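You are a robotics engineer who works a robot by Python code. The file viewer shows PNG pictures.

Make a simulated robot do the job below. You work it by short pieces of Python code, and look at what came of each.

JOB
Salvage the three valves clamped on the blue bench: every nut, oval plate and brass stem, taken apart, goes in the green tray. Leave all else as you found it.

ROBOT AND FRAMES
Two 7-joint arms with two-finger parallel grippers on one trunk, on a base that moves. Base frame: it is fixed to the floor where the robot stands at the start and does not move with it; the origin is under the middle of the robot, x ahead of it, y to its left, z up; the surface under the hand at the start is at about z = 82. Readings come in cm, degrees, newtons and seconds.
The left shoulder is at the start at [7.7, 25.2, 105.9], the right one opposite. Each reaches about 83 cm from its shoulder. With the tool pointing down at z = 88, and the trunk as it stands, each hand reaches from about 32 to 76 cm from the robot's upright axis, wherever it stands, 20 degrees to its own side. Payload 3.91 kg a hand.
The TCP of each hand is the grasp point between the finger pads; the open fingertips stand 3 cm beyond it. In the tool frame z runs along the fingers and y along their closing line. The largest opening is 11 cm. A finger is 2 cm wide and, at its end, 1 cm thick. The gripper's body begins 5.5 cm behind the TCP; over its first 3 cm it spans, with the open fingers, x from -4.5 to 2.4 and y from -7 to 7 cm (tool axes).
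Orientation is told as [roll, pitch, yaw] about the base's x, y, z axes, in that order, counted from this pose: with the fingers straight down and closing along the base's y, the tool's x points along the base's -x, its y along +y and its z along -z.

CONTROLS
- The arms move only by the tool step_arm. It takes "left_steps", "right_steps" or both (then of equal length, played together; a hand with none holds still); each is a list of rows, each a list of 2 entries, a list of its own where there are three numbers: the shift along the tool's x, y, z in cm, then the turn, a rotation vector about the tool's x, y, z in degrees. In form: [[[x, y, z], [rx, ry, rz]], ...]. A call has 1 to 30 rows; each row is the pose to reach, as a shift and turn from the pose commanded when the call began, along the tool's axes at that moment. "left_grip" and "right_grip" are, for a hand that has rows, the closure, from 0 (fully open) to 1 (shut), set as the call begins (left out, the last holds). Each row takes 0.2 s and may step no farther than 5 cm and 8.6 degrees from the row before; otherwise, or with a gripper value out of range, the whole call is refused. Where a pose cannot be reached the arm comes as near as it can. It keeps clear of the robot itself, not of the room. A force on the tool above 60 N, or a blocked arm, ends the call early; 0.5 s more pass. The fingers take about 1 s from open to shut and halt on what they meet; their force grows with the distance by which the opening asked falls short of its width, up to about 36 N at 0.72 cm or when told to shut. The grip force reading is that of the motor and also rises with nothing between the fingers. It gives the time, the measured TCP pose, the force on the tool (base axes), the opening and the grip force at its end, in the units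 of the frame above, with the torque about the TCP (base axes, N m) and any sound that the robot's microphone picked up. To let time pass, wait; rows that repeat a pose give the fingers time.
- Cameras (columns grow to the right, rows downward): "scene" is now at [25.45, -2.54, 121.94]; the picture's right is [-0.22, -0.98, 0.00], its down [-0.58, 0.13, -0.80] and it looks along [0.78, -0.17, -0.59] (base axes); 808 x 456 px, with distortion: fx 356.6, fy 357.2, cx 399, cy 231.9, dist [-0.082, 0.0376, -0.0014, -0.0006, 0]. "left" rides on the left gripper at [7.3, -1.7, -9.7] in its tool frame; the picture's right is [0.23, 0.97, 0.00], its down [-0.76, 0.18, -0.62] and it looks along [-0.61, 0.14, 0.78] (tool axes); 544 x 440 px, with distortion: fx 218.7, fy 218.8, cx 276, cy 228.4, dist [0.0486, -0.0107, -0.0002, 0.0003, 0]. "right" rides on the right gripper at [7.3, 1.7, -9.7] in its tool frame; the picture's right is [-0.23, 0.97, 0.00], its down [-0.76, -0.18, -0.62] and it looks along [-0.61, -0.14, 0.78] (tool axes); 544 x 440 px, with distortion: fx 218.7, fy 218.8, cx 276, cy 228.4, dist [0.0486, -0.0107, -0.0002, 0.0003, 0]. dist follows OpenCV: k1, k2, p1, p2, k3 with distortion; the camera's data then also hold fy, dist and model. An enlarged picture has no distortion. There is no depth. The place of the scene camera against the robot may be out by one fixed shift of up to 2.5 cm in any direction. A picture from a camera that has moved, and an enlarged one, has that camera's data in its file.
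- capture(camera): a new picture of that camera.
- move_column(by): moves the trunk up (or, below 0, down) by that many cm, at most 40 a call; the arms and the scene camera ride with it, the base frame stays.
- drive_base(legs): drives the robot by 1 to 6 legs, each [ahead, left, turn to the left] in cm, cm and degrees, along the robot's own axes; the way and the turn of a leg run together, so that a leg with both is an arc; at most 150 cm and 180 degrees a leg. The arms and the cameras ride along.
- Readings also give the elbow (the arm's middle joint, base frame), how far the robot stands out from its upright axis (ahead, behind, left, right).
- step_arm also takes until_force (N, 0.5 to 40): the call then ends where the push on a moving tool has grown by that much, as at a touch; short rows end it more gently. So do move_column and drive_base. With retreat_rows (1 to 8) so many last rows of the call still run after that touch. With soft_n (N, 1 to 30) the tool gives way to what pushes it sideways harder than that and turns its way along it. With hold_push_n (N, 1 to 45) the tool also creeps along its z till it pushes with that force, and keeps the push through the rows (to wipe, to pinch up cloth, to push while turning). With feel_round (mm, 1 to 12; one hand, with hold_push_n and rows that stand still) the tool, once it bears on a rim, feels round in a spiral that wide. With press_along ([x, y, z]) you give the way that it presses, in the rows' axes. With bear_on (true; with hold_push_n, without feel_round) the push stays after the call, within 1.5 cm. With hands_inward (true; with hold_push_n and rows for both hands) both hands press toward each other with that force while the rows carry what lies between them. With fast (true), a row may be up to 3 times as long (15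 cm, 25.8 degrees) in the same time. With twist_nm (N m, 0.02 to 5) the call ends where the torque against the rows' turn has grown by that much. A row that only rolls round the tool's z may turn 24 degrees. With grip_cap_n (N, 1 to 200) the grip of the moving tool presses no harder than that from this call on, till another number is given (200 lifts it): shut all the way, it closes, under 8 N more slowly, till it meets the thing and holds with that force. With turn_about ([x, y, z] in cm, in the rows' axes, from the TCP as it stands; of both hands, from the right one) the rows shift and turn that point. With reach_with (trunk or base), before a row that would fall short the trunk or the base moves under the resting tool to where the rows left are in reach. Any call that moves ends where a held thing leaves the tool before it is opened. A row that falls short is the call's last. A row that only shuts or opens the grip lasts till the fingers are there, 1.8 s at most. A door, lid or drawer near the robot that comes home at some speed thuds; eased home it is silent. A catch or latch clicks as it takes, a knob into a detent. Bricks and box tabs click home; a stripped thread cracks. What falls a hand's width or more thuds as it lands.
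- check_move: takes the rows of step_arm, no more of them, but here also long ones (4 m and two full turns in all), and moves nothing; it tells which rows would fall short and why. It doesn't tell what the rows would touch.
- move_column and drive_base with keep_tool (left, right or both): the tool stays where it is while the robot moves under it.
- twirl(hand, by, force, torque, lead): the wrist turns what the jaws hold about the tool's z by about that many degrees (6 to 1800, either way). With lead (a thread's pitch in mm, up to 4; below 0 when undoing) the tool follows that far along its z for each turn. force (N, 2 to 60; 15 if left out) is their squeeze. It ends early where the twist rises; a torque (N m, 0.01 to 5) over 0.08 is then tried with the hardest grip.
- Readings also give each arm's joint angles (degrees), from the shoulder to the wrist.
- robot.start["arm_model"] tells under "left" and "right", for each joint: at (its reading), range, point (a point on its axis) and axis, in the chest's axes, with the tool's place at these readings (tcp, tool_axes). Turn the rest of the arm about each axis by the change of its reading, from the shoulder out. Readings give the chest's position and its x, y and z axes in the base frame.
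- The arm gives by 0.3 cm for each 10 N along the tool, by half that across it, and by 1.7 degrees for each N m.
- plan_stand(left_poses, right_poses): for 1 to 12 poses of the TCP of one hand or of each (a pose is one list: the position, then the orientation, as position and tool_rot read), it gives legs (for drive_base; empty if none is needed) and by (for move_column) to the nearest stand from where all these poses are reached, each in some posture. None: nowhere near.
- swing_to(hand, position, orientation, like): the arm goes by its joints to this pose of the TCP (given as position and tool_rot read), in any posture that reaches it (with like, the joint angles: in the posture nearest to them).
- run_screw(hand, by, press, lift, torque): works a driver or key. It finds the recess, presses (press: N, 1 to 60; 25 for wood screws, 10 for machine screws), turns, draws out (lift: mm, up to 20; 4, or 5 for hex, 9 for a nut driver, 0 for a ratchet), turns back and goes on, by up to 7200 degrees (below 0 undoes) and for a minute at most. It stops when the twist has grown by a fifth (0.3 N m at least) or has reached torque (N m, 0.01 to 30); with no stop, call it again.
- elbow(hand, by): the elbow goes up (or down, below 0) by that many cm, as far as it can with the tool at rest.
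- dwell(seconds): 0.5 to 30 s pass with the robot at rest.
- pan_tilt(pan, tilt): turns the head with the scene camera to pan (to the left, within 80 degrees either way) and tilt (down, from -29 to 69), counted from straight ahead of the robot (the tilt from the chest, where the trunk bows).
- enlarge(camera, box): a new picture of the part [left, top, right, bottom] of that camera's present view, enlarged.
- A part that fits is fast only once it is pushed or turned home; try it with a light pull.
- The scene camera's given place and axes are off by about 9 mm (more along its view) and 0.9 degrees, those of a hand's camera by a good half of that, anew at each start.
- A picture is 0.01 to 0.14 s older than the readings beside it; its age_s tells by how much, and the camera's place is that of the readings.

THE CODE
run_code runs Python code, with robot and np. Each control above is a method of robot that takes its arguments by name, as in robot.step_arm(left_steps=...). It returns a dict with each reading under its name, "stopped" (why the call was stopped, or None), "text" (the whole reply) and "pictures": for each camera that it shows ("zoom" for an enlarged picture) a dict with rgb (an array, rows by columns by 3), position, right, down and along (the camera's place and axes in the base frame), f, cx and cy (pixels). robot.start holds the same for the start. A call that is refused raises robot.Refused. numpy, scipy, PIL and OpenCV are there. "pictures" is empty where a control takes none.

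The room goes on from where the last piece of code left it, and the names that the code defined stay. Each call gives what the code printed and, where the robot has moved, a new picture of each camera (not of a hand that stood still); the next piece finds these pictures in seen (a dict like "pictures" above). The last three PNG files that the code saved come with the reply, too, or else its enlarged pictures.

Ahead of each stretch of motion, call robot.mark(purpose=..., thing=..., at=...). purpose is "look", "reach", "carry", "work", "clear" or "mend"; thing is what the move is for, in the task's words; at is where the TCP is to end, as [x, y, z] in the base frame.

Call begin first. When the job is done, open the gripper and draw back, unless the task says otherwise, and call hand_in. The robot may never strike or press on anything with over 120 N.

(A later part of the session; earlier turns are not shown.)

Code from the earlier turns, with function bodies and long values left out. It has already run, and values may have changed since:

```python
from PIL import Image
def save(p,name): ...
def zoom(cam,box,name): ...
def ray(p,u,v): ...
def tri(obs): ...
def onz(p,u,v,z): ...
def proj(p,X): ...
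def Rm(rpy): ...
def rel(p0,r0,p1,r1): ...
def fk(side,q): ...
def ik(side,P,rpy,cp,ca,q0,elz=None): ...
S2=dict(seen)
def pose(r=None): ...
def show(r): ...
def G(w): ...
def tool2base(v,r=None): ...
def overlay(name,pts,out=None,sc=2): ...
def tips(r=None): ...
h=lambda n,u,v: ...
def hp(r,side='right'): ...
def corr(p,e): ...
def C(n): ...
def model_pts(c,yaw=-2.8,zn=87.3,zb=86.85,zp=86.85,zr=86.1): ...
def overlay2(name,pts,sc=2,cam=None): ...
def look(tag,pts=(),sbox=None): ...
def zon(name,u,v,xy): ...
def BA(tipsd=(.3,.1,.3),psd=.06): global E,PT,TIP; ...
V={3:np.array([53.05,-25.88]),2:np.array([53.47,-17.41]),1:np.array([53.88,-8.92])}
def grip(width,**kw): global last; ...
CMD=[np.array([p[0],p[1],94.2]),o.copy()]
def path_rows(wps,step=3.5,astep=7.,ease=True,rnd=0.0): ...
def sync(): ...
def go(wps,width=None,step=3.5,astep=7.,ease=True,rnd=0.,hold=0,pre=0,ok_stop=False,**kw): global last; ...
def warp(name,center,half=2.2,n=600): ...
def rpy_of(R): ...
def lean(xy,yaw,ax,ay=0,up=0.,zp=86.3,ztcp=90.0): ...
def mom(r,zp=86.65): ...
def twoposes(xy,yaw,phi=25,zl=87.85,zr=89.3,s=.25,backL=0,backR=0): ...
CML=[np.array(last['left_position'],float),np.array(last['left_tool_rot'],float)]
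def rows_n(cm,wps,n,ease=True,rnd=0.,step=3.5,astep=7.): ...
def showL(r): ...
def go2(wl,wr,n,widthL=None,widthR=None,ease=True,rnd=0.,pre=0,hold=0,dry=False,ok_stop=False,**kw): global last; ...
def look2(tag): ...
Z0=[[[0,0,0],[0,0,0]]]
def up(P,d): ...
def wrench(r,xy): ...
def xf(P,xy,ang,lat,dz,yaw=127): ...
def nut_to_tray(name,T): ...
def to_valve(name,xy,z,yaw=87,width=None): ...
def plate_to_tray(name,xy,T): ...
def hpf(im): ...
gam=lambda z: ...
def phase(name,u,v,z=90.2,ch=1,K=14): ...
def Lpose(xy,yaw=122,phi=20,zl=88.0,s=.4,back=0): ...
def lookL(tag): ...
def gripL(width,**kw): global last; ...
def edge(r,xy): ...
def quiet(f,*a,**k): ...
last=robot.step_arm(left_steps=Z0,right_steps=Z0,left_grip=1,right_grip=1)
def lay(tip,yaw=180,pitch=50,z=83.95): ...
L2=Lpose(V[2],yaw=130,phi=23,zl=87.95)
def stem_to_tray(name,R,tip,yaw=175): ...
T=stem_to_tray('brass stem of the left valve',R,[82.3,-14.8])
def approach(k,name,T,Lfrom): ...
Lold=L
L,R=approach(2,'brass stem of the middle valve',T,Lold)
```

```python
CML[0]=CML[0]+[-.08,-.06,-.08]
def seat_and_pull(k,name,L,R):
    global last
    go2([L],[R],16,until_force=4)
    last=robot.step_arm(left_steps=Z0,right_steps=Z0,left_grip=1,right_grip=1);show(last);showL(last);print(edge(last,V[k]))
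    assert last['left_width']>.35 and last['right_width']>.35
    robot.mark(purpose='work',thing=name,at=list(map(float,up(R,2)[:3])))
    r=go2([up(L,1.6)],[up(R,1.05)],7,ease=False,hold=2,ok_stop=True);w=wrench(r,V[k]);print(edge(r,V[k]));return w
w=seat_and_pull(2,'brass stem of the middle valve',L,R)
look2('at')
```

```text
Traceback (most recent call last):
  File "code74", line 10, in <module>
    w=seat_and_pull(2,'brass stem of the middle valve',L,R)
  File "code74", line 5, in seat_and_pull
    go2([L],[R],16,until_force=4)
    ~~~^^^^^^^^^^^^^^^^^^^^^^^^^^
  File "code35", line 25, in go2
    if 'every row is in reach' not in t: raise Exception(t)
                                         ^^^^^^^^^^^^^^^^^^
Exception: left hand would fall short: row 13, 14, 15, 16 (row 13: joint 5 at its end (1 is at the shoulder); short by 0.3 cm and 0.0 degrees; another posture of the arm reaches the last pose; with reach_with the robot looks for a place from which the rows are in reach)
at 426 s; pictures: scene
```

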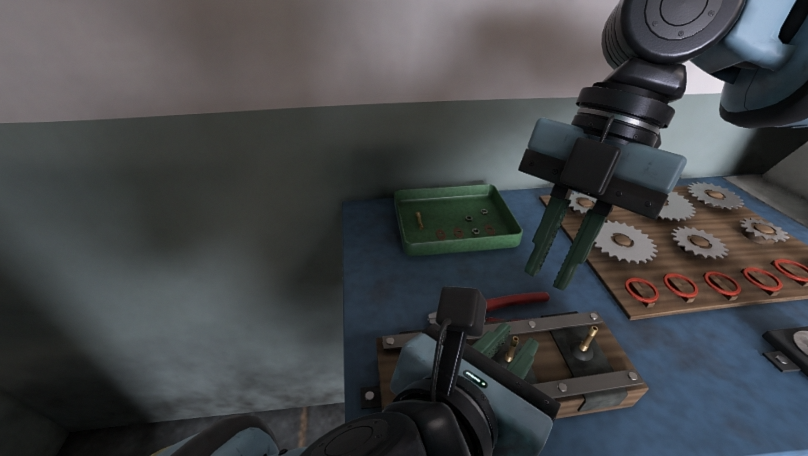

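```python
L=Lpose(V[2],yaw=125,phi=23,zl=87.95);_,R=twoposes(V[2],125,zr=89.35)
w=seat_and_pull(2,'brass stem of the middle valve',L,R)
look2('at')
```

```text
{'time_s': 430.0, 'position': [54.25, -18.34, 92.06], 'tool_rot': [0.6, -25.3, 124.8], 'contact_force': [-0.3, 0.3, -1.2], 'wrist_torque': [0.02, -0.02, 0.0], 'width': 1.64, 'grasp_force': 0.0, 'joint angles': [-25.2, 110.1, 58.3, 124.4, 121.4, -71.7, -64.2]} STOP: None {"left joints allow a turn about the tool's z of": [240.0, -100.0], "right joints allow a turn about the tool's z of": [270.0, -110.0], 'stops so far': '1, the hardest at 95 N'}
  L {'position': [52.13, -15.36, 89.11], 'tool_rot': [0.6, 66.9, 125.6], 'contact_force': [0.2, -0.2, 0.8], 'wrist_torque': [0.0, 0.02, 0.02], 'width': 1.76, 'grasp_force': 0.2, 'joint angles': [89.8, 1.8, -81.8, 112.5, -159.1, 52.6, 42.6], 'elbow': [39.09, 28.82, 88.6]}
{'time_s': 430.8, 'position': [54.23, -18.36, 92.06], 'tool_rot': [0.6, -25.3, 124.8], 'contact_force': [-0.7, -0.3, 0.6], 'wrist_torque': [-0.01, 0.02, -0.02], 'width': 0.47, 'grasp_force': 36.0, 'joint angles': [-25.2, 110.1, 58.3, 124.4, 121.4, -71.7, -64.1]} STOP: None {'left_mean force': [-0.93, -0.4, 0.17], 'right_mean force': [-0.23, -0.14, -0.12], "left joints allow a turn about the tool's z of": [240.0, -100.0], "right joints allow a turn about the tool's z of": [270.0, -110.0], 'stops so far': '1, the hardest at 95 N'}
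  L {'position': [52.08, -15.4, 89.13], 'tool_rot': [0.6, 66.9, 125.6], 'contact_force': [-0.7, -1.1, -0.3], 'wrist_torque': [-0.01, 0.01, -0.04], 'width': 0.56, 'grasp_force': 36.3, 'joint angles': [89.8, 1.8, -81.8, 112.6, -159.0, 52.5, 42.5], 'elbow': [39.09, 28.82, 88.6]}
(np.float64(0.78), np.float64(89.12))
{'time_s': 432.7, 'position': [54.31, -18.38, 92.37], 'tool_rot': [0.6, -25.1, 124.8], 'contact_force': [-3.0, 1.2, -22.9], 'wrist_torque': [-0.22, -0.11, -0.01], 'width': 0.47, 'grasp_force': 35.9, 'joint angles': [-24.5, 110.1, 58.7, 124.7, 121.7, -72.2, -63.5]} STOP: None {'left_mean force': [-4.54, -3.28, -28.53], 'right_mean force': [-3.03, 0.94, -22.44], "left joints allow a turn about the tool's z of": [250.0, -100.0], "right joints allow a turn about the tool's z of": [270.0, -110.0], 'stops so far': '1, the hardest at 95 N'}
  L {'position': [52.18, -15.48, 89.27], 'tool_rot': [1.3, 64.4, 126.0], 'contact_force': [-3.9, -3.1, -29.1], 'wrist_torque': [0.45, 0.38, -0.17], 'width': 0.56, 'grasp_force': 36.1, 'joint angles': [92.1, 1.3, -82.0, 112.5, -155.8, 54.6, 43.0], 'elbow': [39.76, 28.82, 89.84]}
   wrench L [-4.540e+00 -3.280e+00 -2.853e+01 -1.000e-02 -1.100e-01 -4.000e-02] R [ -3.03   0.94 -22.44  -0.05  -0.1   -0.03] sum [ -7.57  -2.34 -50.97  -0.07  -0.21  -0.07]
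(np.float64(0.88), np.float64(89.21))
at 433 s; pictures: scene, right, left, at_r.png, at_l.png
```

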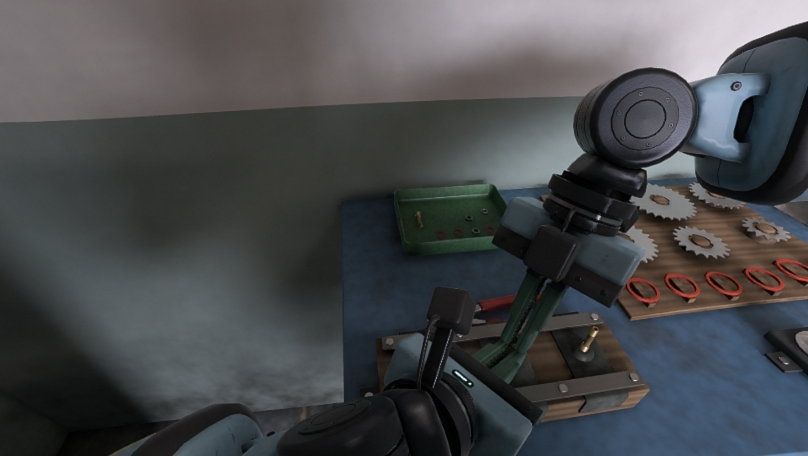

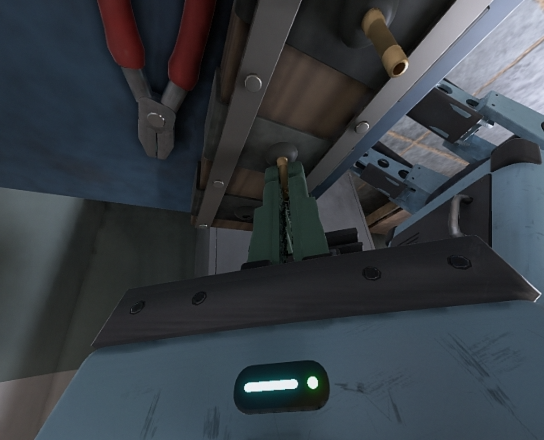

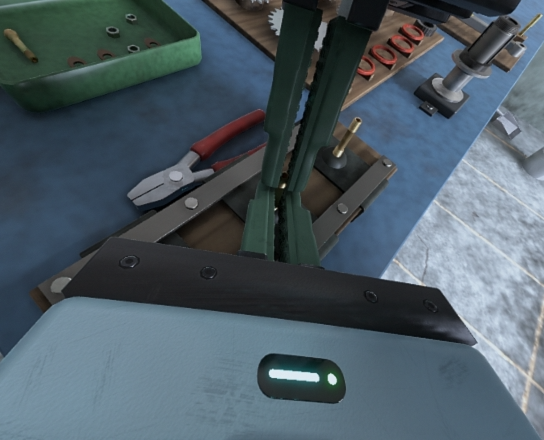

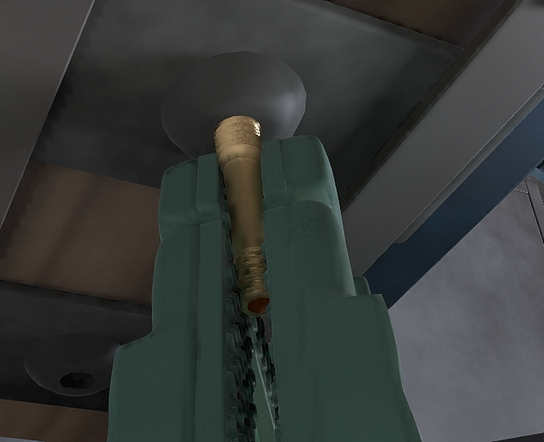

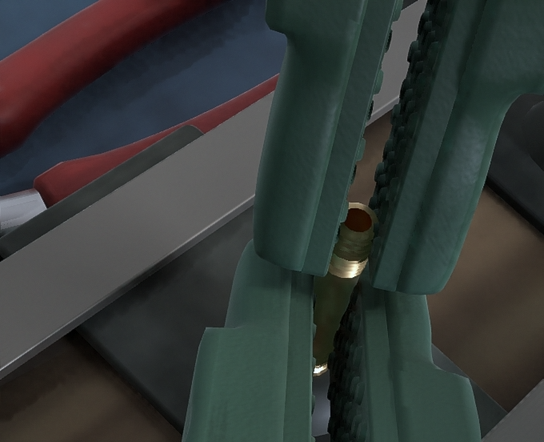

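```python
r=go2([up(L,2.2)],[up(R,1.17)],3,ease=False,hold=2,ok_stop=True);w=wrench(r,V[2]);print(edge(r,V[2]))
look2('au')
```

```text
{'time_s': 434.0, 'position': [54.31, -18.38, 94.03], 'tool_rot': [-0.4, -25.8, 125.0], 'contact_force': [-1.5, -0.4, 16.1], 'wrist_torque': [0.05, 0.19, -0.01], 'width': 0.47, 'grasp_force': 35.9, 'joint angles': [-23.2, 109.8, 59.9, 124.0, 123.7, -73.5, -63.9]} STOP: None {'left_mean force': [1.38, 0.65, -14.92], 'right_mean force': [-1.33, -0.99, 14.85], "left joints allow a turn about the tool's z of": [250.0, -100.0], "right joints allow a turn about the tool's z of": [270.0, -110.0], 'heard': 'pop', 'stops so far': '1, the hardest at 95 N'}
  L {'position': [52.25, -15.26, 90.88], 'tool_rot': [0.5, 66.0, 125.8], 'contact_force': [1.5, 1.5, -15.8], 'wrist_torque': [0.36, 0.21, 0.12], 'width': 0.56, 'grasp_force': 36.7, 'joint angles': [92.6, 0.9, -80.8, 113.0, -156.2, 55.1, 43.2], 'elbow': [39.92, 28.38, 90.19]}
   wrench L [ 1.380e+00  6.500e-01 -1.492e+01  1.000e-02  8.000e-02  8.000e-02] R [-1.33 -0.99 14.85 -0.02 -0.03 -0.03] sum [ 0.05 -0.34 -0.07 -0.01  0.05  0.05]
(np.float64(0.76), np.float64(90.82))
at 434 s; pictures: scene, right, left, au_r.png, au_l.png
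```

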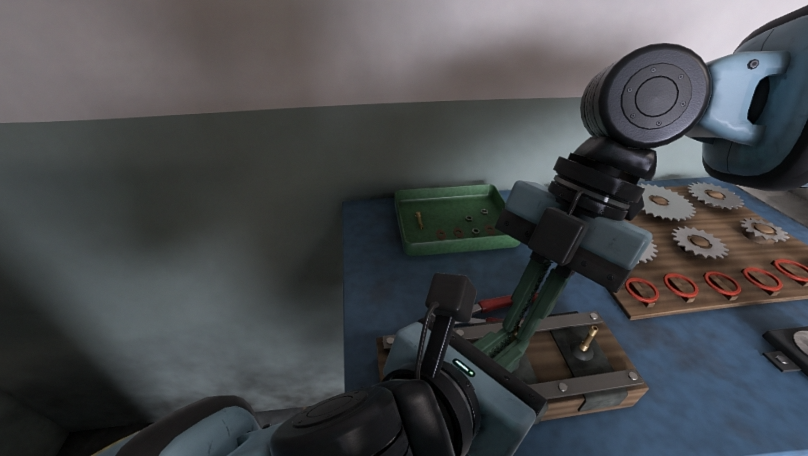

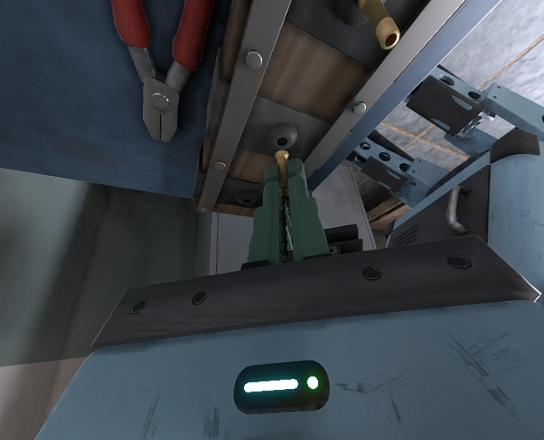

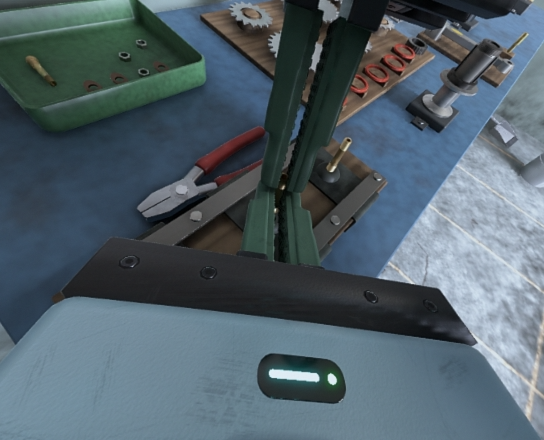

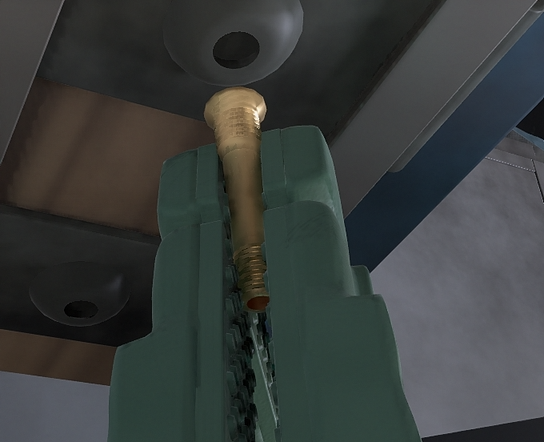

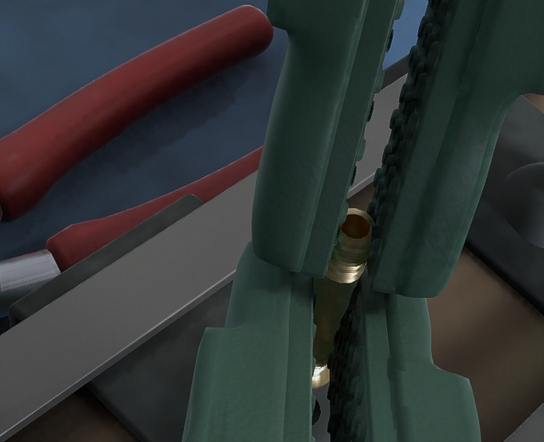

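```python
robot.mark(purpose='carry',thing='brass stem of the middle valve',at=[80,-18,85.8])
go2([up(L,2.0)],[up(R,2.35)],2,ease=False)
go2([up(L,1.9)],[up(R,2.5)],1,ease=False,widthL=1.8,hold=2)
assert last['right_width']>.3
T=stem_to_tray('brass stem of the middle valve',R,[82.5,-18.0])
look('av')
```

```text
{'time_s': 434.8, 'position': [54.17, -18.42, 94.62], 'tool_rot': [0.1, -25.3, 124.8], 'contact_force': [-1.5, -2.4, 1.4], 'wrist_torque': [-0.08, -0.01, -0.05], 'width': 0.47, 'grasp_force': 36.6, 'joint angles': [-22.3, 110.2, 60.1, 123.9, 124.2, -74.4, -63.3]} STOP: None {"left joints allow a turn about the tool's z of": [250.0, -100.0], "right joints allow a turn about the tool's z of": [270.0, -110.0], 'stops so far': '1, the hardest at 95 N'}
  L {'position': [52.25, -15.36, 91.25], 'tool_rot': [0.3, 67.3, 125.5], 'contact_force': [0.9, 1.8, -2.2], 'wrist_torque': [0.07, 0.04, 0.1], 'width': 0.55, 'grasp_force': 36.7, 'joint angles': [92.2, 1.1, -80.4, 113.6, -157.3, 54.4, 43.4], 'elbow': [39.97, 28.77, 89.92]}
{'time_s': 435.5, 'position': [54.3, -18.33, 94.54], 'tool_rot': [0.2, -25.5, 124.8], 'contact_force': [0.5, 0.1, -0.6], 'wrist_torque': [0.0, 0.01, 0.01], 'width': 0.47, 'grasp_force': 36.0, 'joint angles': [-22.4, 110.2, 59.9, 123.8, 124.3, -74.5, -63.4]} STOP: None {'left_mean force': [0.22, 0.09, -0.22], 'right_mean force': [0.1, 0.25, 0.17], "left joints allow a turn about the tool's z of": [250.0, -100.0], "right joints allow a turn about the tool's z of": [270.0, -110.0], 'stops so far': '1, the hardest at 95 N'}
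  L {'position': [52.2, -15.26, 90.95], 'tool_rot': [0.5, 67.5, 125.7], 'contact_force': [1.2, 1.1, -0.3], 'wrist_torque': [0.01, 0.0, 0.02], 'width': 1.83, 'grasp_force': 0.1, 'joint angles': [91.8, 1.2, -80.6, 113.5, -157.7, 54.0, 43.3], 'elbow': [39.96, 28.54, 89.59]}
{'time_s': 440.2, 'position': [80.16, -17.74, 86.52], 'tool_rot': [0.1, 49.4, 175.3], 'contact_force': [0.3, -0.1, -1.1], 'wrist_torque': [-0.01, 0.0, 0.04], 'width': 0.46, 'grasp_force': 35.7, 'joint angles': [-38.0, 134.2, 50.3, 105.8, 40.5, -60.2, -77.8]} STOP: None {"right joints allow a turn about the tool's z of": [260.0, -110.0], 'stops so far': '1, the hardest at 95 N'}
  L {'position': [52.21, -15.27, 90.95], 'tool_rot': [0.4, 67.5, 125.6], 'contact_force': [0.2, 0.3, 0.0], 'wrist_torque': [-0.01, -0.03, -0.02], 'width': 1.83, 'grasp_force': 0.0, 'joint angles': [91.7, 1.3, -80.7, 113.5, -157.7, 54.0, 43.3], 'elbow': [39.58, 28.52, 89.65]}
{'time_s': 441.5, 'position': [80.18, -17.57, 85.42], 'tool_rot': [0.2, 49.4, 175.3], 'contact_force': [0.0, -0.3, -0.3], 'wrist_torque': [-0.03, -0.01, 0.02], 'width': 0.46, 'grasp_force': 35.7, 'joint angles': [-39.2, 134.7, 49.9, 105.3, 39.1, -59.8, -76.5]} STOP: None {"right joints allow a turn about the tool's z of": [260.0, -110.0], 'stops so far': '1, the hardest at 95 N'}
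  L {'position': [52.21, -15.25, 90.93], 'tool_rot': [0.5, 67.4, 125.6], 'contact_force': [-0.6, 0.0, -0.2], 'wrist_torque': [0.0, -0.02, 0.0], 'width': 1.83, 'grasp_force': 0.0, 'joint angles': [91.7, 1.3, -80.7, 113.5, -157.7, 54.0, 43.3], 'elbow': [39.48, 28.46, 89.74]}
at 442 s; pictures: scene, right, left, av_r.png, av_s.png
```

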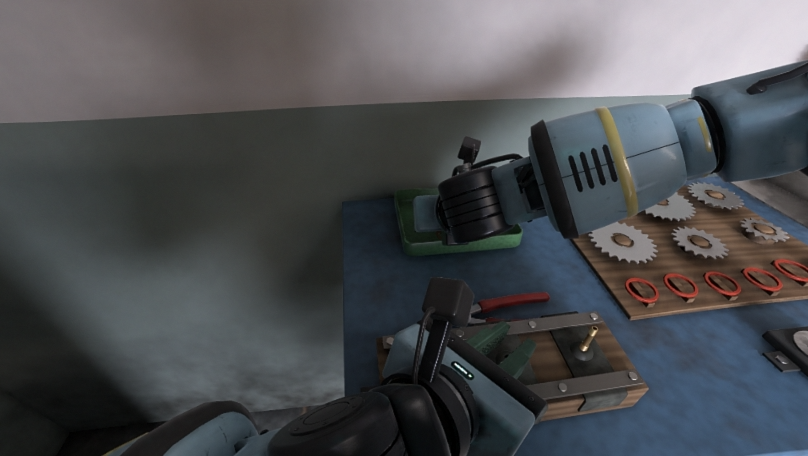

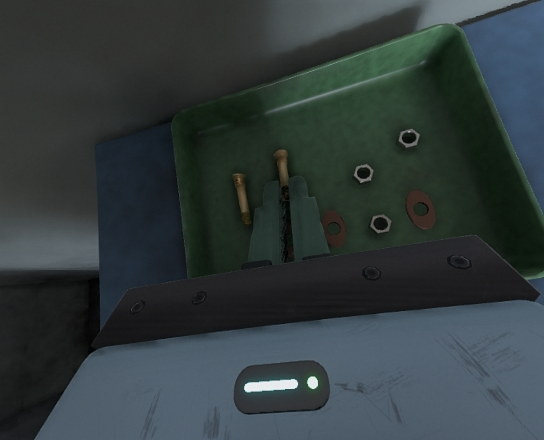

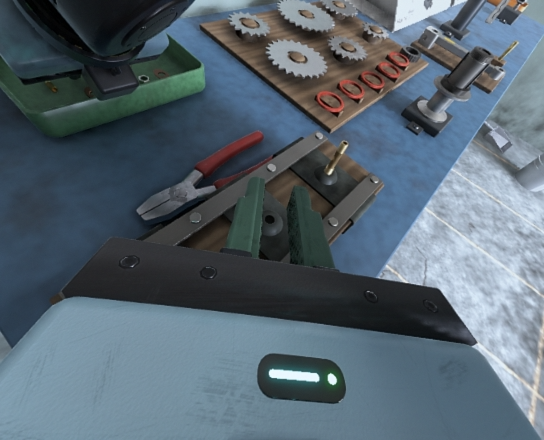

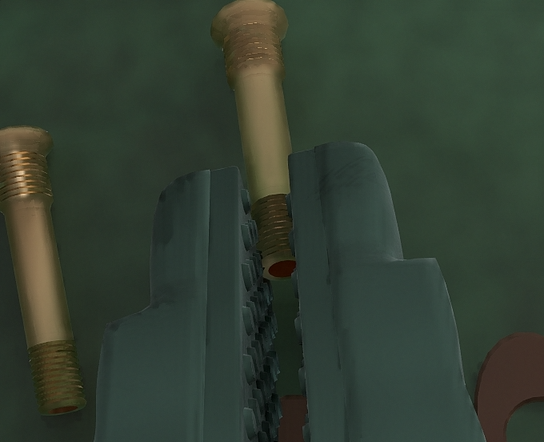

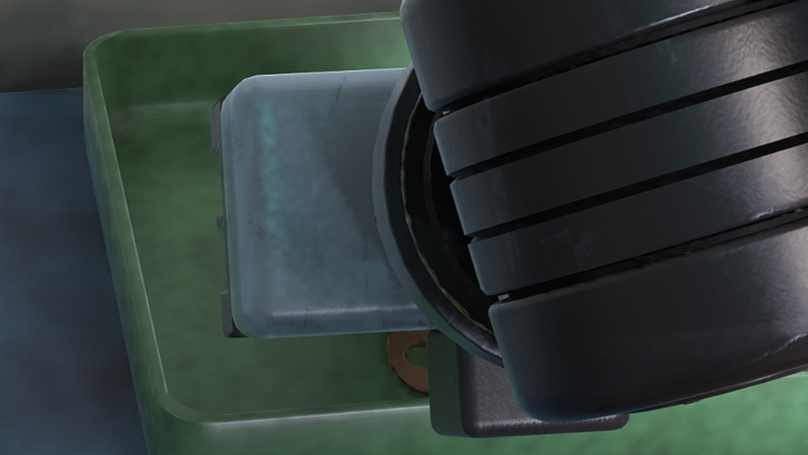

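```python
robot.mark(purpose='clear',thing='brass stem of the middle valve',at=list(map(float,T[:3])))
grip(1.7)
Lold=L;YW=124
L=Lpose(V[3],yaw=YW,phi=23,zl=87.9);_,R=twoposes(V[3],YW,zr=89.35);_,Rp=twoposes(V[3],YW,zr=89.35,backR=6.5)
go2([up(Lold,4.6),up(L,4.6),L],None,21,rnd=.5,dry=True)
robot.mark(purpose='reach',thing='brass stem of the right valve',at=list(map(float,R[:3])))
go2([up(Lold,4.6),up(L,4.6),up(L,2.2)],[up(T,5.5),[68,(T[1]+Rp[1])/2,98,0,10,152],Rp],21,rnd=.5)
print(CMD,CML,edge(last,V[3]))
go2([L],[R],14,dry=True)
look2('aw')
```

```text
{'time_s': 442.1, 'position': [80.18, -17.57, 85.42], 'tool_rot': [0.2, 49.4, 175.3], 'contact_force': [0.3, -0.4, 0.5], 'wrist_torque': [0.03, 0.01, -0.02], 'width': 1.76, 'grasp_force': 0.0, 'joint angles': [-39.2, 134.7, 49.9, 105.4, 39.1, -59.8, -76.5]} STOP: None {'left_mean force': [-0.45, 0.43, 0.33], 'right_mean force': [-0.22, 0.13, -0.11], "right joints allow a turn about the tool's z of": [260.0, -110.0], 'stops so far': '1, the hardest at 95 N'}
every row is in reach
{'time_s': 446.8, 'position': [55.31, -29.09, 97.95], 'tool_rot': [0.3, -24.9, 123.9], 'contact_force': [0.1, 0.6, 0.5], 'wrist_torque': [0.0, 0.02, -0.03], 'width': 1.76, 'grasp_force': 0.1, 'joint angles': [-10.4, 95.6, 56.5, 117.4, 124.4, -93.8, -73.6]} STOP: None {"left joints allow a turn about the tool's z of": [70.0, -50.0], "right joints allow a turn about the tool's z of": [240.0, -100.0], 'stops so far': '1, the hardest at 95 N'}
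  L {'position': [51.9, -23.81, 91.26], 'tool_rot': [0.5, 67.3, 124.7], 'contact_force': [-0.6, -0.2, 0.1], 'wrist_torque': [0.0, 0.04, 0.0], 'width': 1.83, 'grasp_force': 0.0, 'joint angles': [92.4, -12.7, -83.0, 100.5, -160.3, 53.7, 45.0], 'elbow': [40.32, 20.6, 90.62]}
[array([ 55.37399477, -29.24651028,  98.0324286 ]), array([  0., -25., 124.])] [array([ 51.73049739, -23.84480327,  91.14715942]), array([  0.,  67., 124.])] (np.float64(0.83), np.float64(91.29))
every row is in reach
at 447 s; pictures: scene, right, left, aw_r.png, aw_l.png
```

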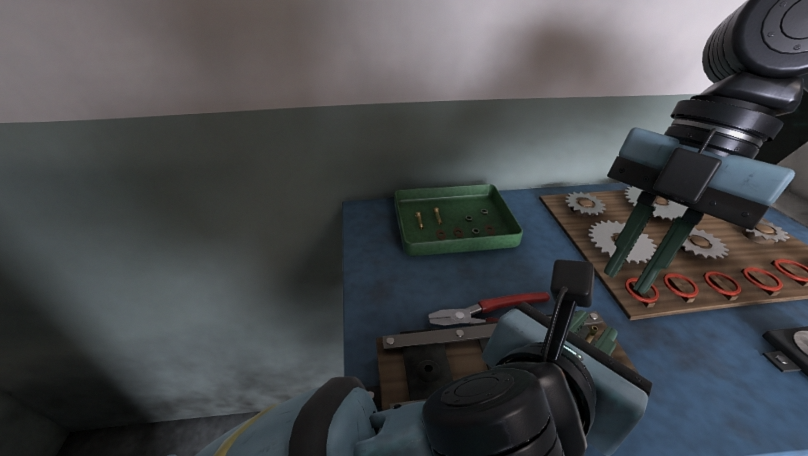

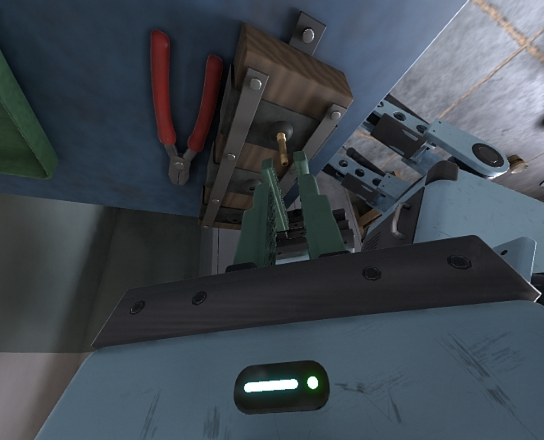

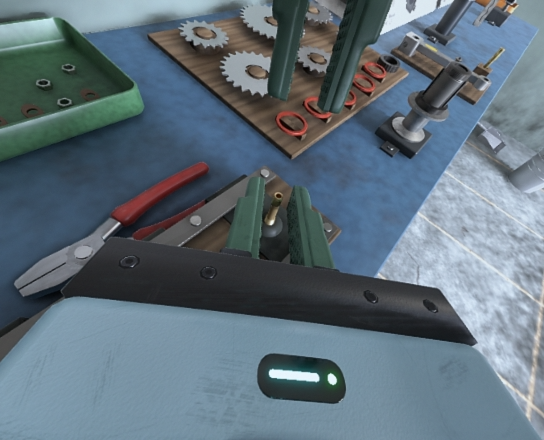

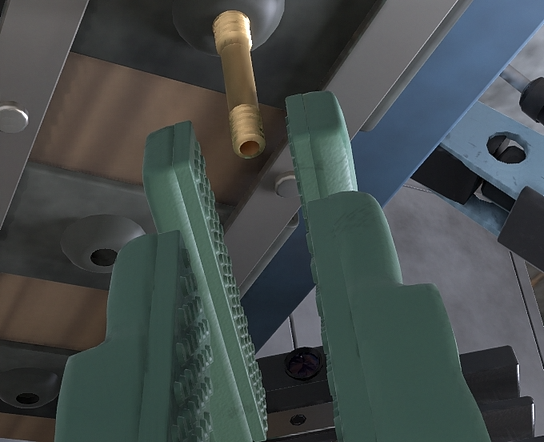

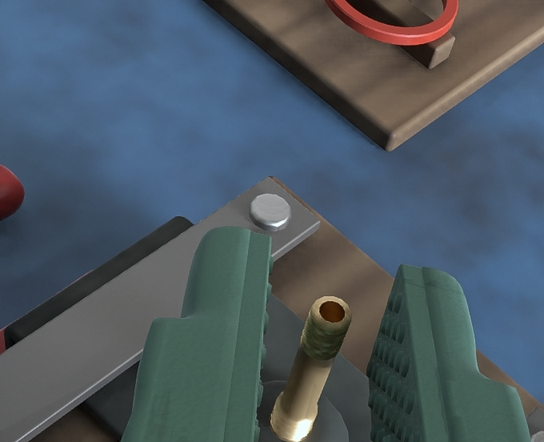

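```python
CML[0]=CML[0]+[.1,.05,.1]
go2([L],[R],14,until_force=4)
last=robot.step_arm(left_steps=Z0,right_steps=Z0,left_grip=1,right_grip=1);show(last);showL(last);print(edge(last,V[3]))
assert last['left_width']>.35 and last['right_width']>.35
robot.mark(purpose='work',thing='brass stem of the right valve',at=list(map(float,up(R,2)[:3])))
r=go2([up(L,2.1)],[up(R,1.05)],9,ease=False,hold=2,ok_stop=True);w=wrench(r,V[3]);print(edge(r,V[3]))
look2('ax')
```

```text
{'time_s': 450.1, 'position': [53.85, -26.85, 92.11], 'tool_rot': [0.3, -24.9, 124.0], 'contact_force': [0.3, -1.1, -0.2], 'wrist_torque': [0.02, 0.04, -0.01], 'width': 1.76, 'grasp_force': 0.1, 'joint angles': [-14.9, 95.1, 51.1, 123.7, 118.8, -83.8, -72.7]} STOP: None {"left joints allow a turn about the tool's z of": [250.0, -150.0], "right joints allow a turn about the tool's z of": [240.0, -100.0], 'stops so far': '1, the hardest at 95 N'}
  L {'position': [51.82, -23.95, 88.99], 'tool_rot': [0.7, 67.3, 124.8], 'contact_force': [0.2, -0.2, 0.6], 'wrist_torque': [-0.02, 0.03, -0.02], 'width': 1.83, 'grasp_force': 0.1, 'joint angles': [89.7, -12.2, -84.6, 99.3, -163.0, 51.6, 45.0], 'elbow': [39.56, 20.31, 89.3]}
{'time_s': 450.7, 'position': [53.83, -26.87, 92.1], 'tool_rot': [0.3, -25.4, 124.0], 'contact_force': [-0.4, -0.5, -0.2], 'wrist_torque': [0.02, 0.02, -0.04], 'width': 0.43, 'grasp_force': 36.1, 'joint angles': [-14.9, 94.9, 51.0, 123.5, 119.2, -83.7, -73.1]} STOP: None {'left_mean force': [0.3, 0.38, 0.27], 'right_mean force': [-0.35, -0.11, 0.11], "left joints allow a turn about the tool's z of": [250.0, -150.0], "right joints allow a turn about the tool's z of": [240.0, -100.0], 'stops so far': '1, the hardest at 95 N'}
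  L {'position': [51.83, -23.93, 89.01], 'tool_rot': [0.4, 67.3, 124.8], 'contact_force': [0.5, 0.3, -0.4], 'wrist_torque': [0.01, -0.03, 0.02], 'width': 1.62, 'grasp_force': 36.1, 'joint angles': [89.7, -12.2, -84.6, 99.4, -163.1, 51.7, 45.0], 'elbow': [39.56, 20.31, 89.3]}
(np.float64(0.89), np.float64(89.06))
{'time_s': 453.4, 'position': [53.93, -26.98, 93.77], 'tool_rot': [0.0, -25.3, 124.1], 'contact_force': [-3.8, 0.3, 12.9], 'wrist_torque': [-0.12, 0.01, 0.05], 'width': 0.43, 'grasp_force': 36.1, 'joint angles': [-13.2, 95.3, 52.3, 123.1, 120.8, -85.7, -72.3]} STOP: None {'left_mean force': [3.05, -0.86, -13.41], 'right_mean force': [-2.91, 1.24, 13.78], "left joints allow a turn about the tool's z of": [70.0, -50.0], "right joints allow a turn about the tool's z of": [240.0, -100.0], 'heard': 'pop', 'stops so far': '1, the hardest at 95 N'}
  L {'position': [51.97, -23.86, 91.03], 'tool_rot': [0.0, 66.3, 124.7], 'contact_force': [3.4, -0.4, -12.9], 'wrist_torque': [0.49, 0.33, 0.07], 'width': 0.53, 'grasp_force': 35.7, 'joint angles': [92.1, -13.2, -82.7, 99.9, -159.6, 54.6, 44.1], 'elbow': [40.13, 20.05, 90.68]}
   wrench L [  3.05  -0.86 -13.41   0.26   0.31   0.02] R [-2.91  1.24 13.78 -0.36 -0.31  0.03] sum [ 0.14  0.38  0.37 -0.1   0.    0.05]
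(np.float64(0.9), np.float64(91.05))
at 453 s; pictures: scene, right, left, ax_r.png, ax_l.png
```

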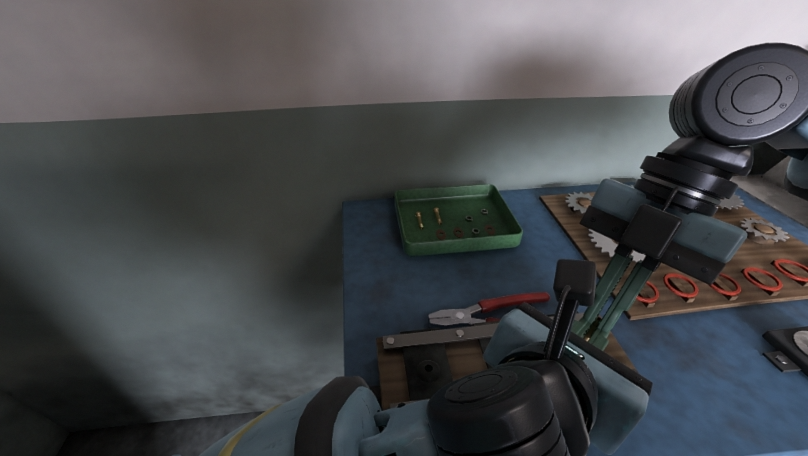

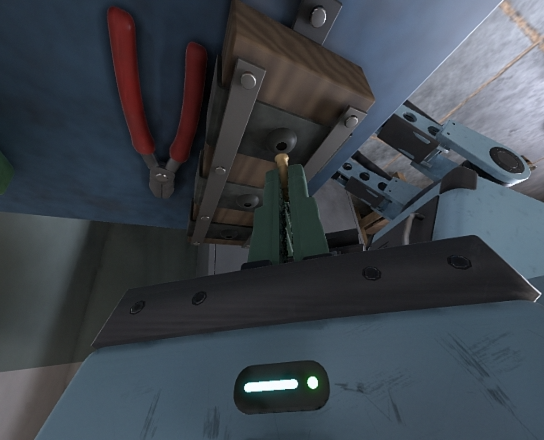

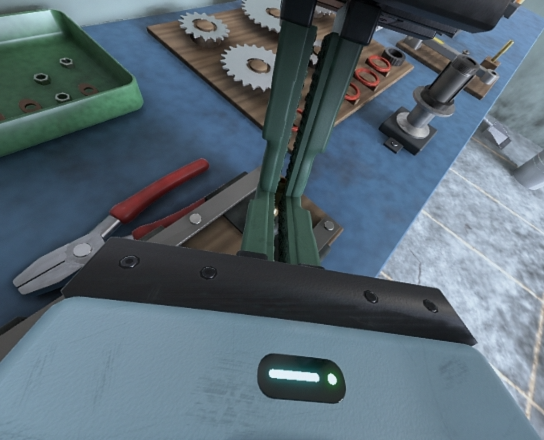

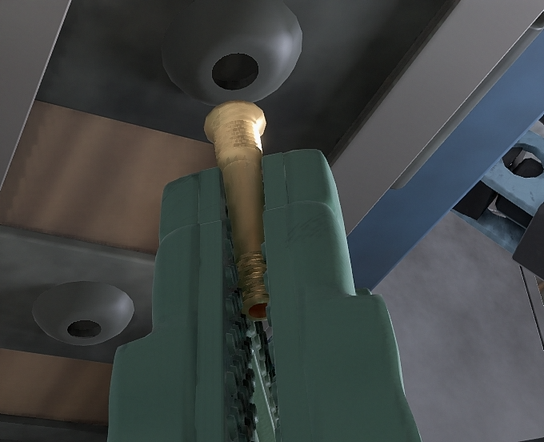

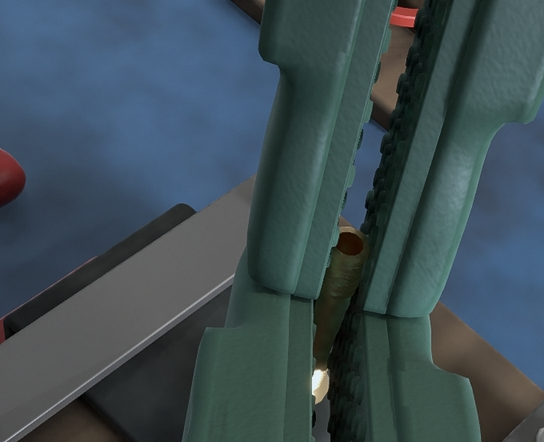

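```python
robot.mark(purpose='carry',thing='brass stem of the right valve',at=[81,-20.7,85.8])
go2([up(L,1.9)],[up(R,2.2)],2,ease=False)
go2([up(L,1.8)],[up(R,2.35)],1,ease=False,widthL=1.8,hold=3)
assert last['right_width']>.3 and last['left_width']>1.5
T=stem_to_tray('brass stem of the right valve',R,[83.4,-20.9])
look('ay')
```

```text
{'time_s': 454.1, 'position': [53.93, -26.99, 94.27], 'tool_rot': [0.4, -25.0, 123.9], 'contact_force': [-3.5, -1.3, -0.8], 'wrist_torque': [-0.2, -0.07, -0.03], 'width': 0.43, 'grasp_force': 36.0, 'joint angles': [-12.4, 95.5, 52.5, 123.0, 121.4, -86.6, -71.6]} STOP: None {"left joints allow a turn about the tool's z of": [70.0, -50.0], "right joints allow a turn about the tool's z of": [240.0, -100.0], 'stops so far': '1, the hardest at 95 N'}
  L {'position': [51.82, -23.88, 91.45], 'tool_rot': [0.3, 67.5, 124.6], 'contact_force': [4.6, 0.0, 0.9], 'wrist_torque': [0.17, 0.13, 0.12], 'width': 0.53, 'grasp_force': 36.2, 'joint angles': [91.8, -13.1, -82.4, 100.3, -160.6, 54.1, 44.3], 'elbow': [40.15, 20.28, 90.4]}
{'time_s': 455.3, 'position': [53.81, -27.0, 94.37], 'tool_rot': [0.3, -25.4, 124.0], 'contact_force': [0.7, 0.3, 0.5], 'wrist_torque': [-0.01, 0.02, 0.02], 'width': 0.43, 'grasp_force': 36.1, 'joint angles': [-12.3, 95.4, 52.5, 122.8, 121.7, -86.7, -71.8]} STOP: None {'left_mean force': [-0.02, 0.0, 0.11], 'right_mean force': [-0.09, 0.23, -0.3], "left joints allow a turn about the tool's z of": [70.0, -50.0], "right joints allow a turn about the tool's z of": [240.0, -100.0], 'stops so far': '1, the hardest at 95 N'}
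  L {'position': [51.72, -23.81, 90.73], 'tool_rot': [0.2, 67.4, 124.3], 'contact_force': [0.5, 0.1, 0.7], 'wrist_torque': [0.0, -0.02, 0.0], 'width': 1.84, 'grasp_force': 0.1, 'joint angles': [91.3, -12.7, -83.0, 100.4, -161.0, 53.7, 44.2], 'elbow': [40.42, 20.25, 90.21]}
{'time_s': 459.9, 'position': [80.95, -20.62, 86.45], 'tool_rot': [0.0, 49.9, 175.1], 'contact_force': [-0.2, 1.3, -0.4], 'wrist_torque': [0.0, -0.02, -0.01], 'width': 0.42, 'grasp_force': 36.0, 'joint angles': [-37.4, 130.2, 49.4, 105.3, 39.3, -57.4, -80.6]} STOP: None {"right joints allow a turn about the tool's z of": [270.0, -110.0], 'stops so far': '1, the hardest at 95 N'}
  L {'position': [51.71, -23.82, 90.73], 'tool_rot': [0.1, 67.4, 124.3], 'contact_force': [0.6, 0.5, -0.4], 'wrist_torque': [-0.03, 0.02, -0.01], 'width': 1.84, 'grasp_force': 0.1, 'joint angles': [92.3, -12.7, -83.6, 100.4, -160.9, 53.4, 45.4], 'elbow': [40.54, 20.47, 90.52]}
{'time_s': 461.4, 'position': [81.04, -20.61, 85.48], 'tool_rot': [0.0, 50.0, 175.1], 'contact_force': [0.0, 0.6, 0.9], 'wrist_torque': [0.01, -0.08, -0.01], 'width': 0.42, 'grasp_force': 35.5, 'joint angles': [-38.6, 130.7, 49.1, 104.9, 37.8, -57.1, -79.1]} STOP: None {"right joints allow a turn about the tool's z of": [270.0, -110.0], 'stops so far': '1, the hardest at 95 N'}
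  L {'position': [51.71, -23.82, 90.73], 'tool_rot': [0.2, 67.4, 124.3], 'contact_force': [-1.0, 0.8, -0.2], 'wrist_torque': [0.0, -0.01, 0.02], 'width': 1.84, 'grasp_force': 0.0, 'joint angles': [92.2, -12.7, -83.6, 100.4, -160.9, 53.4, 45.3], 'elbow': [40.54, 20.47, 90.52]}
at 461 s; pictures: scene, right, left, ay_r.png, ay_s.png
```

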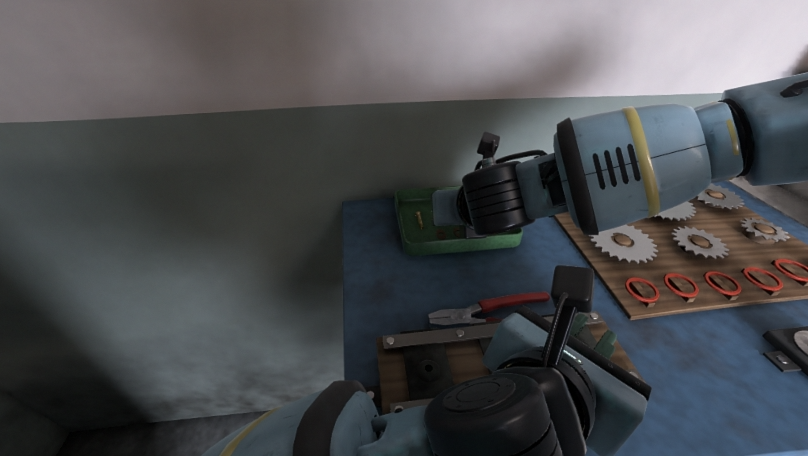

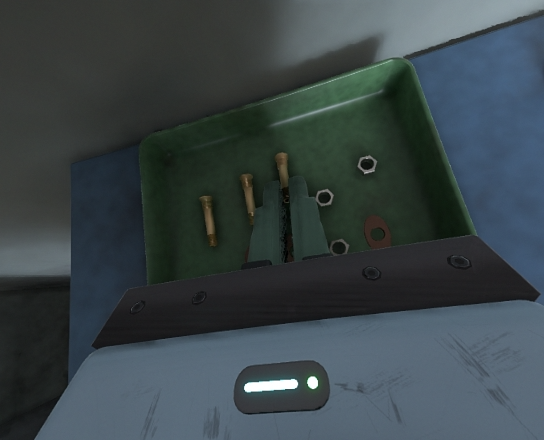

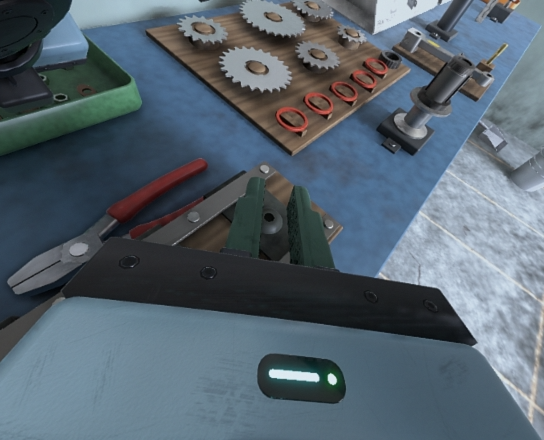

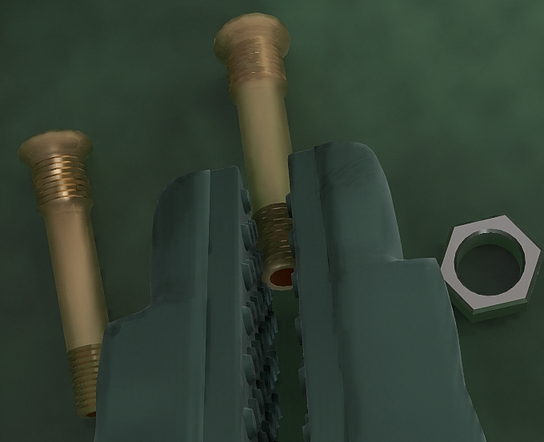

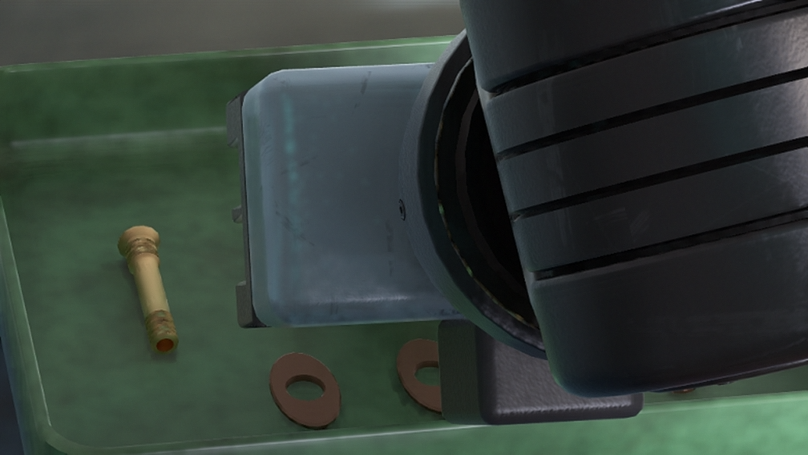

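```python
robot.mark(purpose='clear',thing='brass stem of the right valve',at=[68,-34,104])
wl=[[52,-17,98,0,62,124],[52,-7,102,0,55,120]];wr=[[68,-34,104,0,15,165]]
go2([up(L,4)]+wl,[up(T,6)]+wr,16,dry=True)
go2(None,[[*CMD[0],*CMD[1]]],1,ease=False,widthR=1.5,hold=2)
assert last['right_width']>1.2
go2([up(L,4)],[up(T,6)],3,ease=False)
go2(wl,wr,10,rnd=1,widthL=11,widthR=11)
zoom('scene',[385,175,535,260],'fin_tray')
zoom('scene',[350,280,670,450],'fin_block')
Image.fromarray(np.vstack([S2['scene']['rgb'][170:,330:],robot.capture(camera='scene')['pictures']['scene']['rgb'][170:,330:]]).astype(np.uint8)).resize((956,1144),Image.LANCZOS).save('cmp.png')
```

```text
every row is in reach
{'time_s': 462.4, 'position': [80.94, -20.58, 85.4], 'tool_rot': [-0.1, 49.8, 175.2], 'contact_force': [-0.4, -0.3, 0.4], 'wrist_torque': [-0.01, 0.01, 0.03], 'width': 1.45, 'grasp_force': 0.1, 'joint angles': [-38.6, 130.7, 49.1, 104.9, 37.9, -57.0, -79.2]} STOP: None {'left_mean force': [-0.02, 0.1, 0.14], 'right_mean force': [0.1, 0.12, -0.08], "right joints allow a turn about the tool's z of": [270.0, -110.0], 'stops so far': '1, the hardest at 95 N'}
  L {'position': [51.71, -23.82, 90.73], 'tool_rot': [0.2, 67.4, 124.3], 'contact_force': [0.2, 0.4, -0.4], 'wrist_torque': [-0.01, 0.03, 0.0], 'width': 1.84, 'grasp_force': 0.1, 'joint angles': [92.2, -12.7, -83.6, 100.4, -160.9, 53.4, 45.3], 'elbow': [40.54, 20.47, 90.52]}
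{'time_s': 463.5, 'position': [80.98, -20.65, 91.64], 'tool_rot': [-0.1, 49.8, 175.2], 'contact_force': [0.3, -0.2, -0.6], 'wrist_torque': [-0.01, -0.02, -0.01], 'width': 1.45, 'grasp_force': 0.0, 'joint angles': [-31.1, 129.2, 50.4, 106.7, 46.4, -59.3, -86.5]} STOP: None {"left joints allow a turn about the tool's z of": [70.0, -40.0], "right joints allow a turn about the tool's z of": [270.0, -100.0], 'stops so far': '1, the hardest at 95 N'}
  L {'position': [51.83, -23.8, 92.92], 'tool_rot': [0.1, 67.4, 124.2], 'contact_force': [-0.7, 0.4, 0.4], 'wrist_torque': [-0.03, -0.01, -0.02], 'width': 1.84, 'grasp_force': 0.0, 'joint angles': [94.1, -13.3, -81.7, 101.2, -158.5, 55.4, 44.7], 'elbow': [41.2, 20.26, 91.61]}
{'time_s': 465.9, 'position': [68.0, -34.03, 103.86], 'tool_rot': [-0.4, 14.5, 165.0], 'contact_force': [-0.2, 0.0, -0.3], 'wrist_torque': [0.02, -0.03, 0.02], 'width': 10.99, 'grasp_force': 0.1, 'joint angles': [-3.0, 109.4, 52.5, 106.3, 97.2, -92.6, -120.1]} STOP: None {"left joints allow a turn about the tool's z of": [280.0, -170.0], "right joints allow a turn about the tool's z of": [290.0, -50.0], 'stops so far': '1, the hardest at 95 N'}
  L {'position': [51.92, -6.95, 101.88], 'tool_rot': [0.4, 55.3, 120.5], 'contact_force': [0.1, 0.5, 0.1], 'wrist_torque': [0.04, -0.01, 0.03], 'width': 11.02, 'grasp_force': 0.1, 'joint angles': [108.8, 9.6, -65.7, 119.1, -119.3, 67.2, 31.1], 'elbow': [41.94, 34.27, 99.73]}
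at 466 s; pictures: scene, right, left, fin_tray.png, fin_block.png, cmp.png
```

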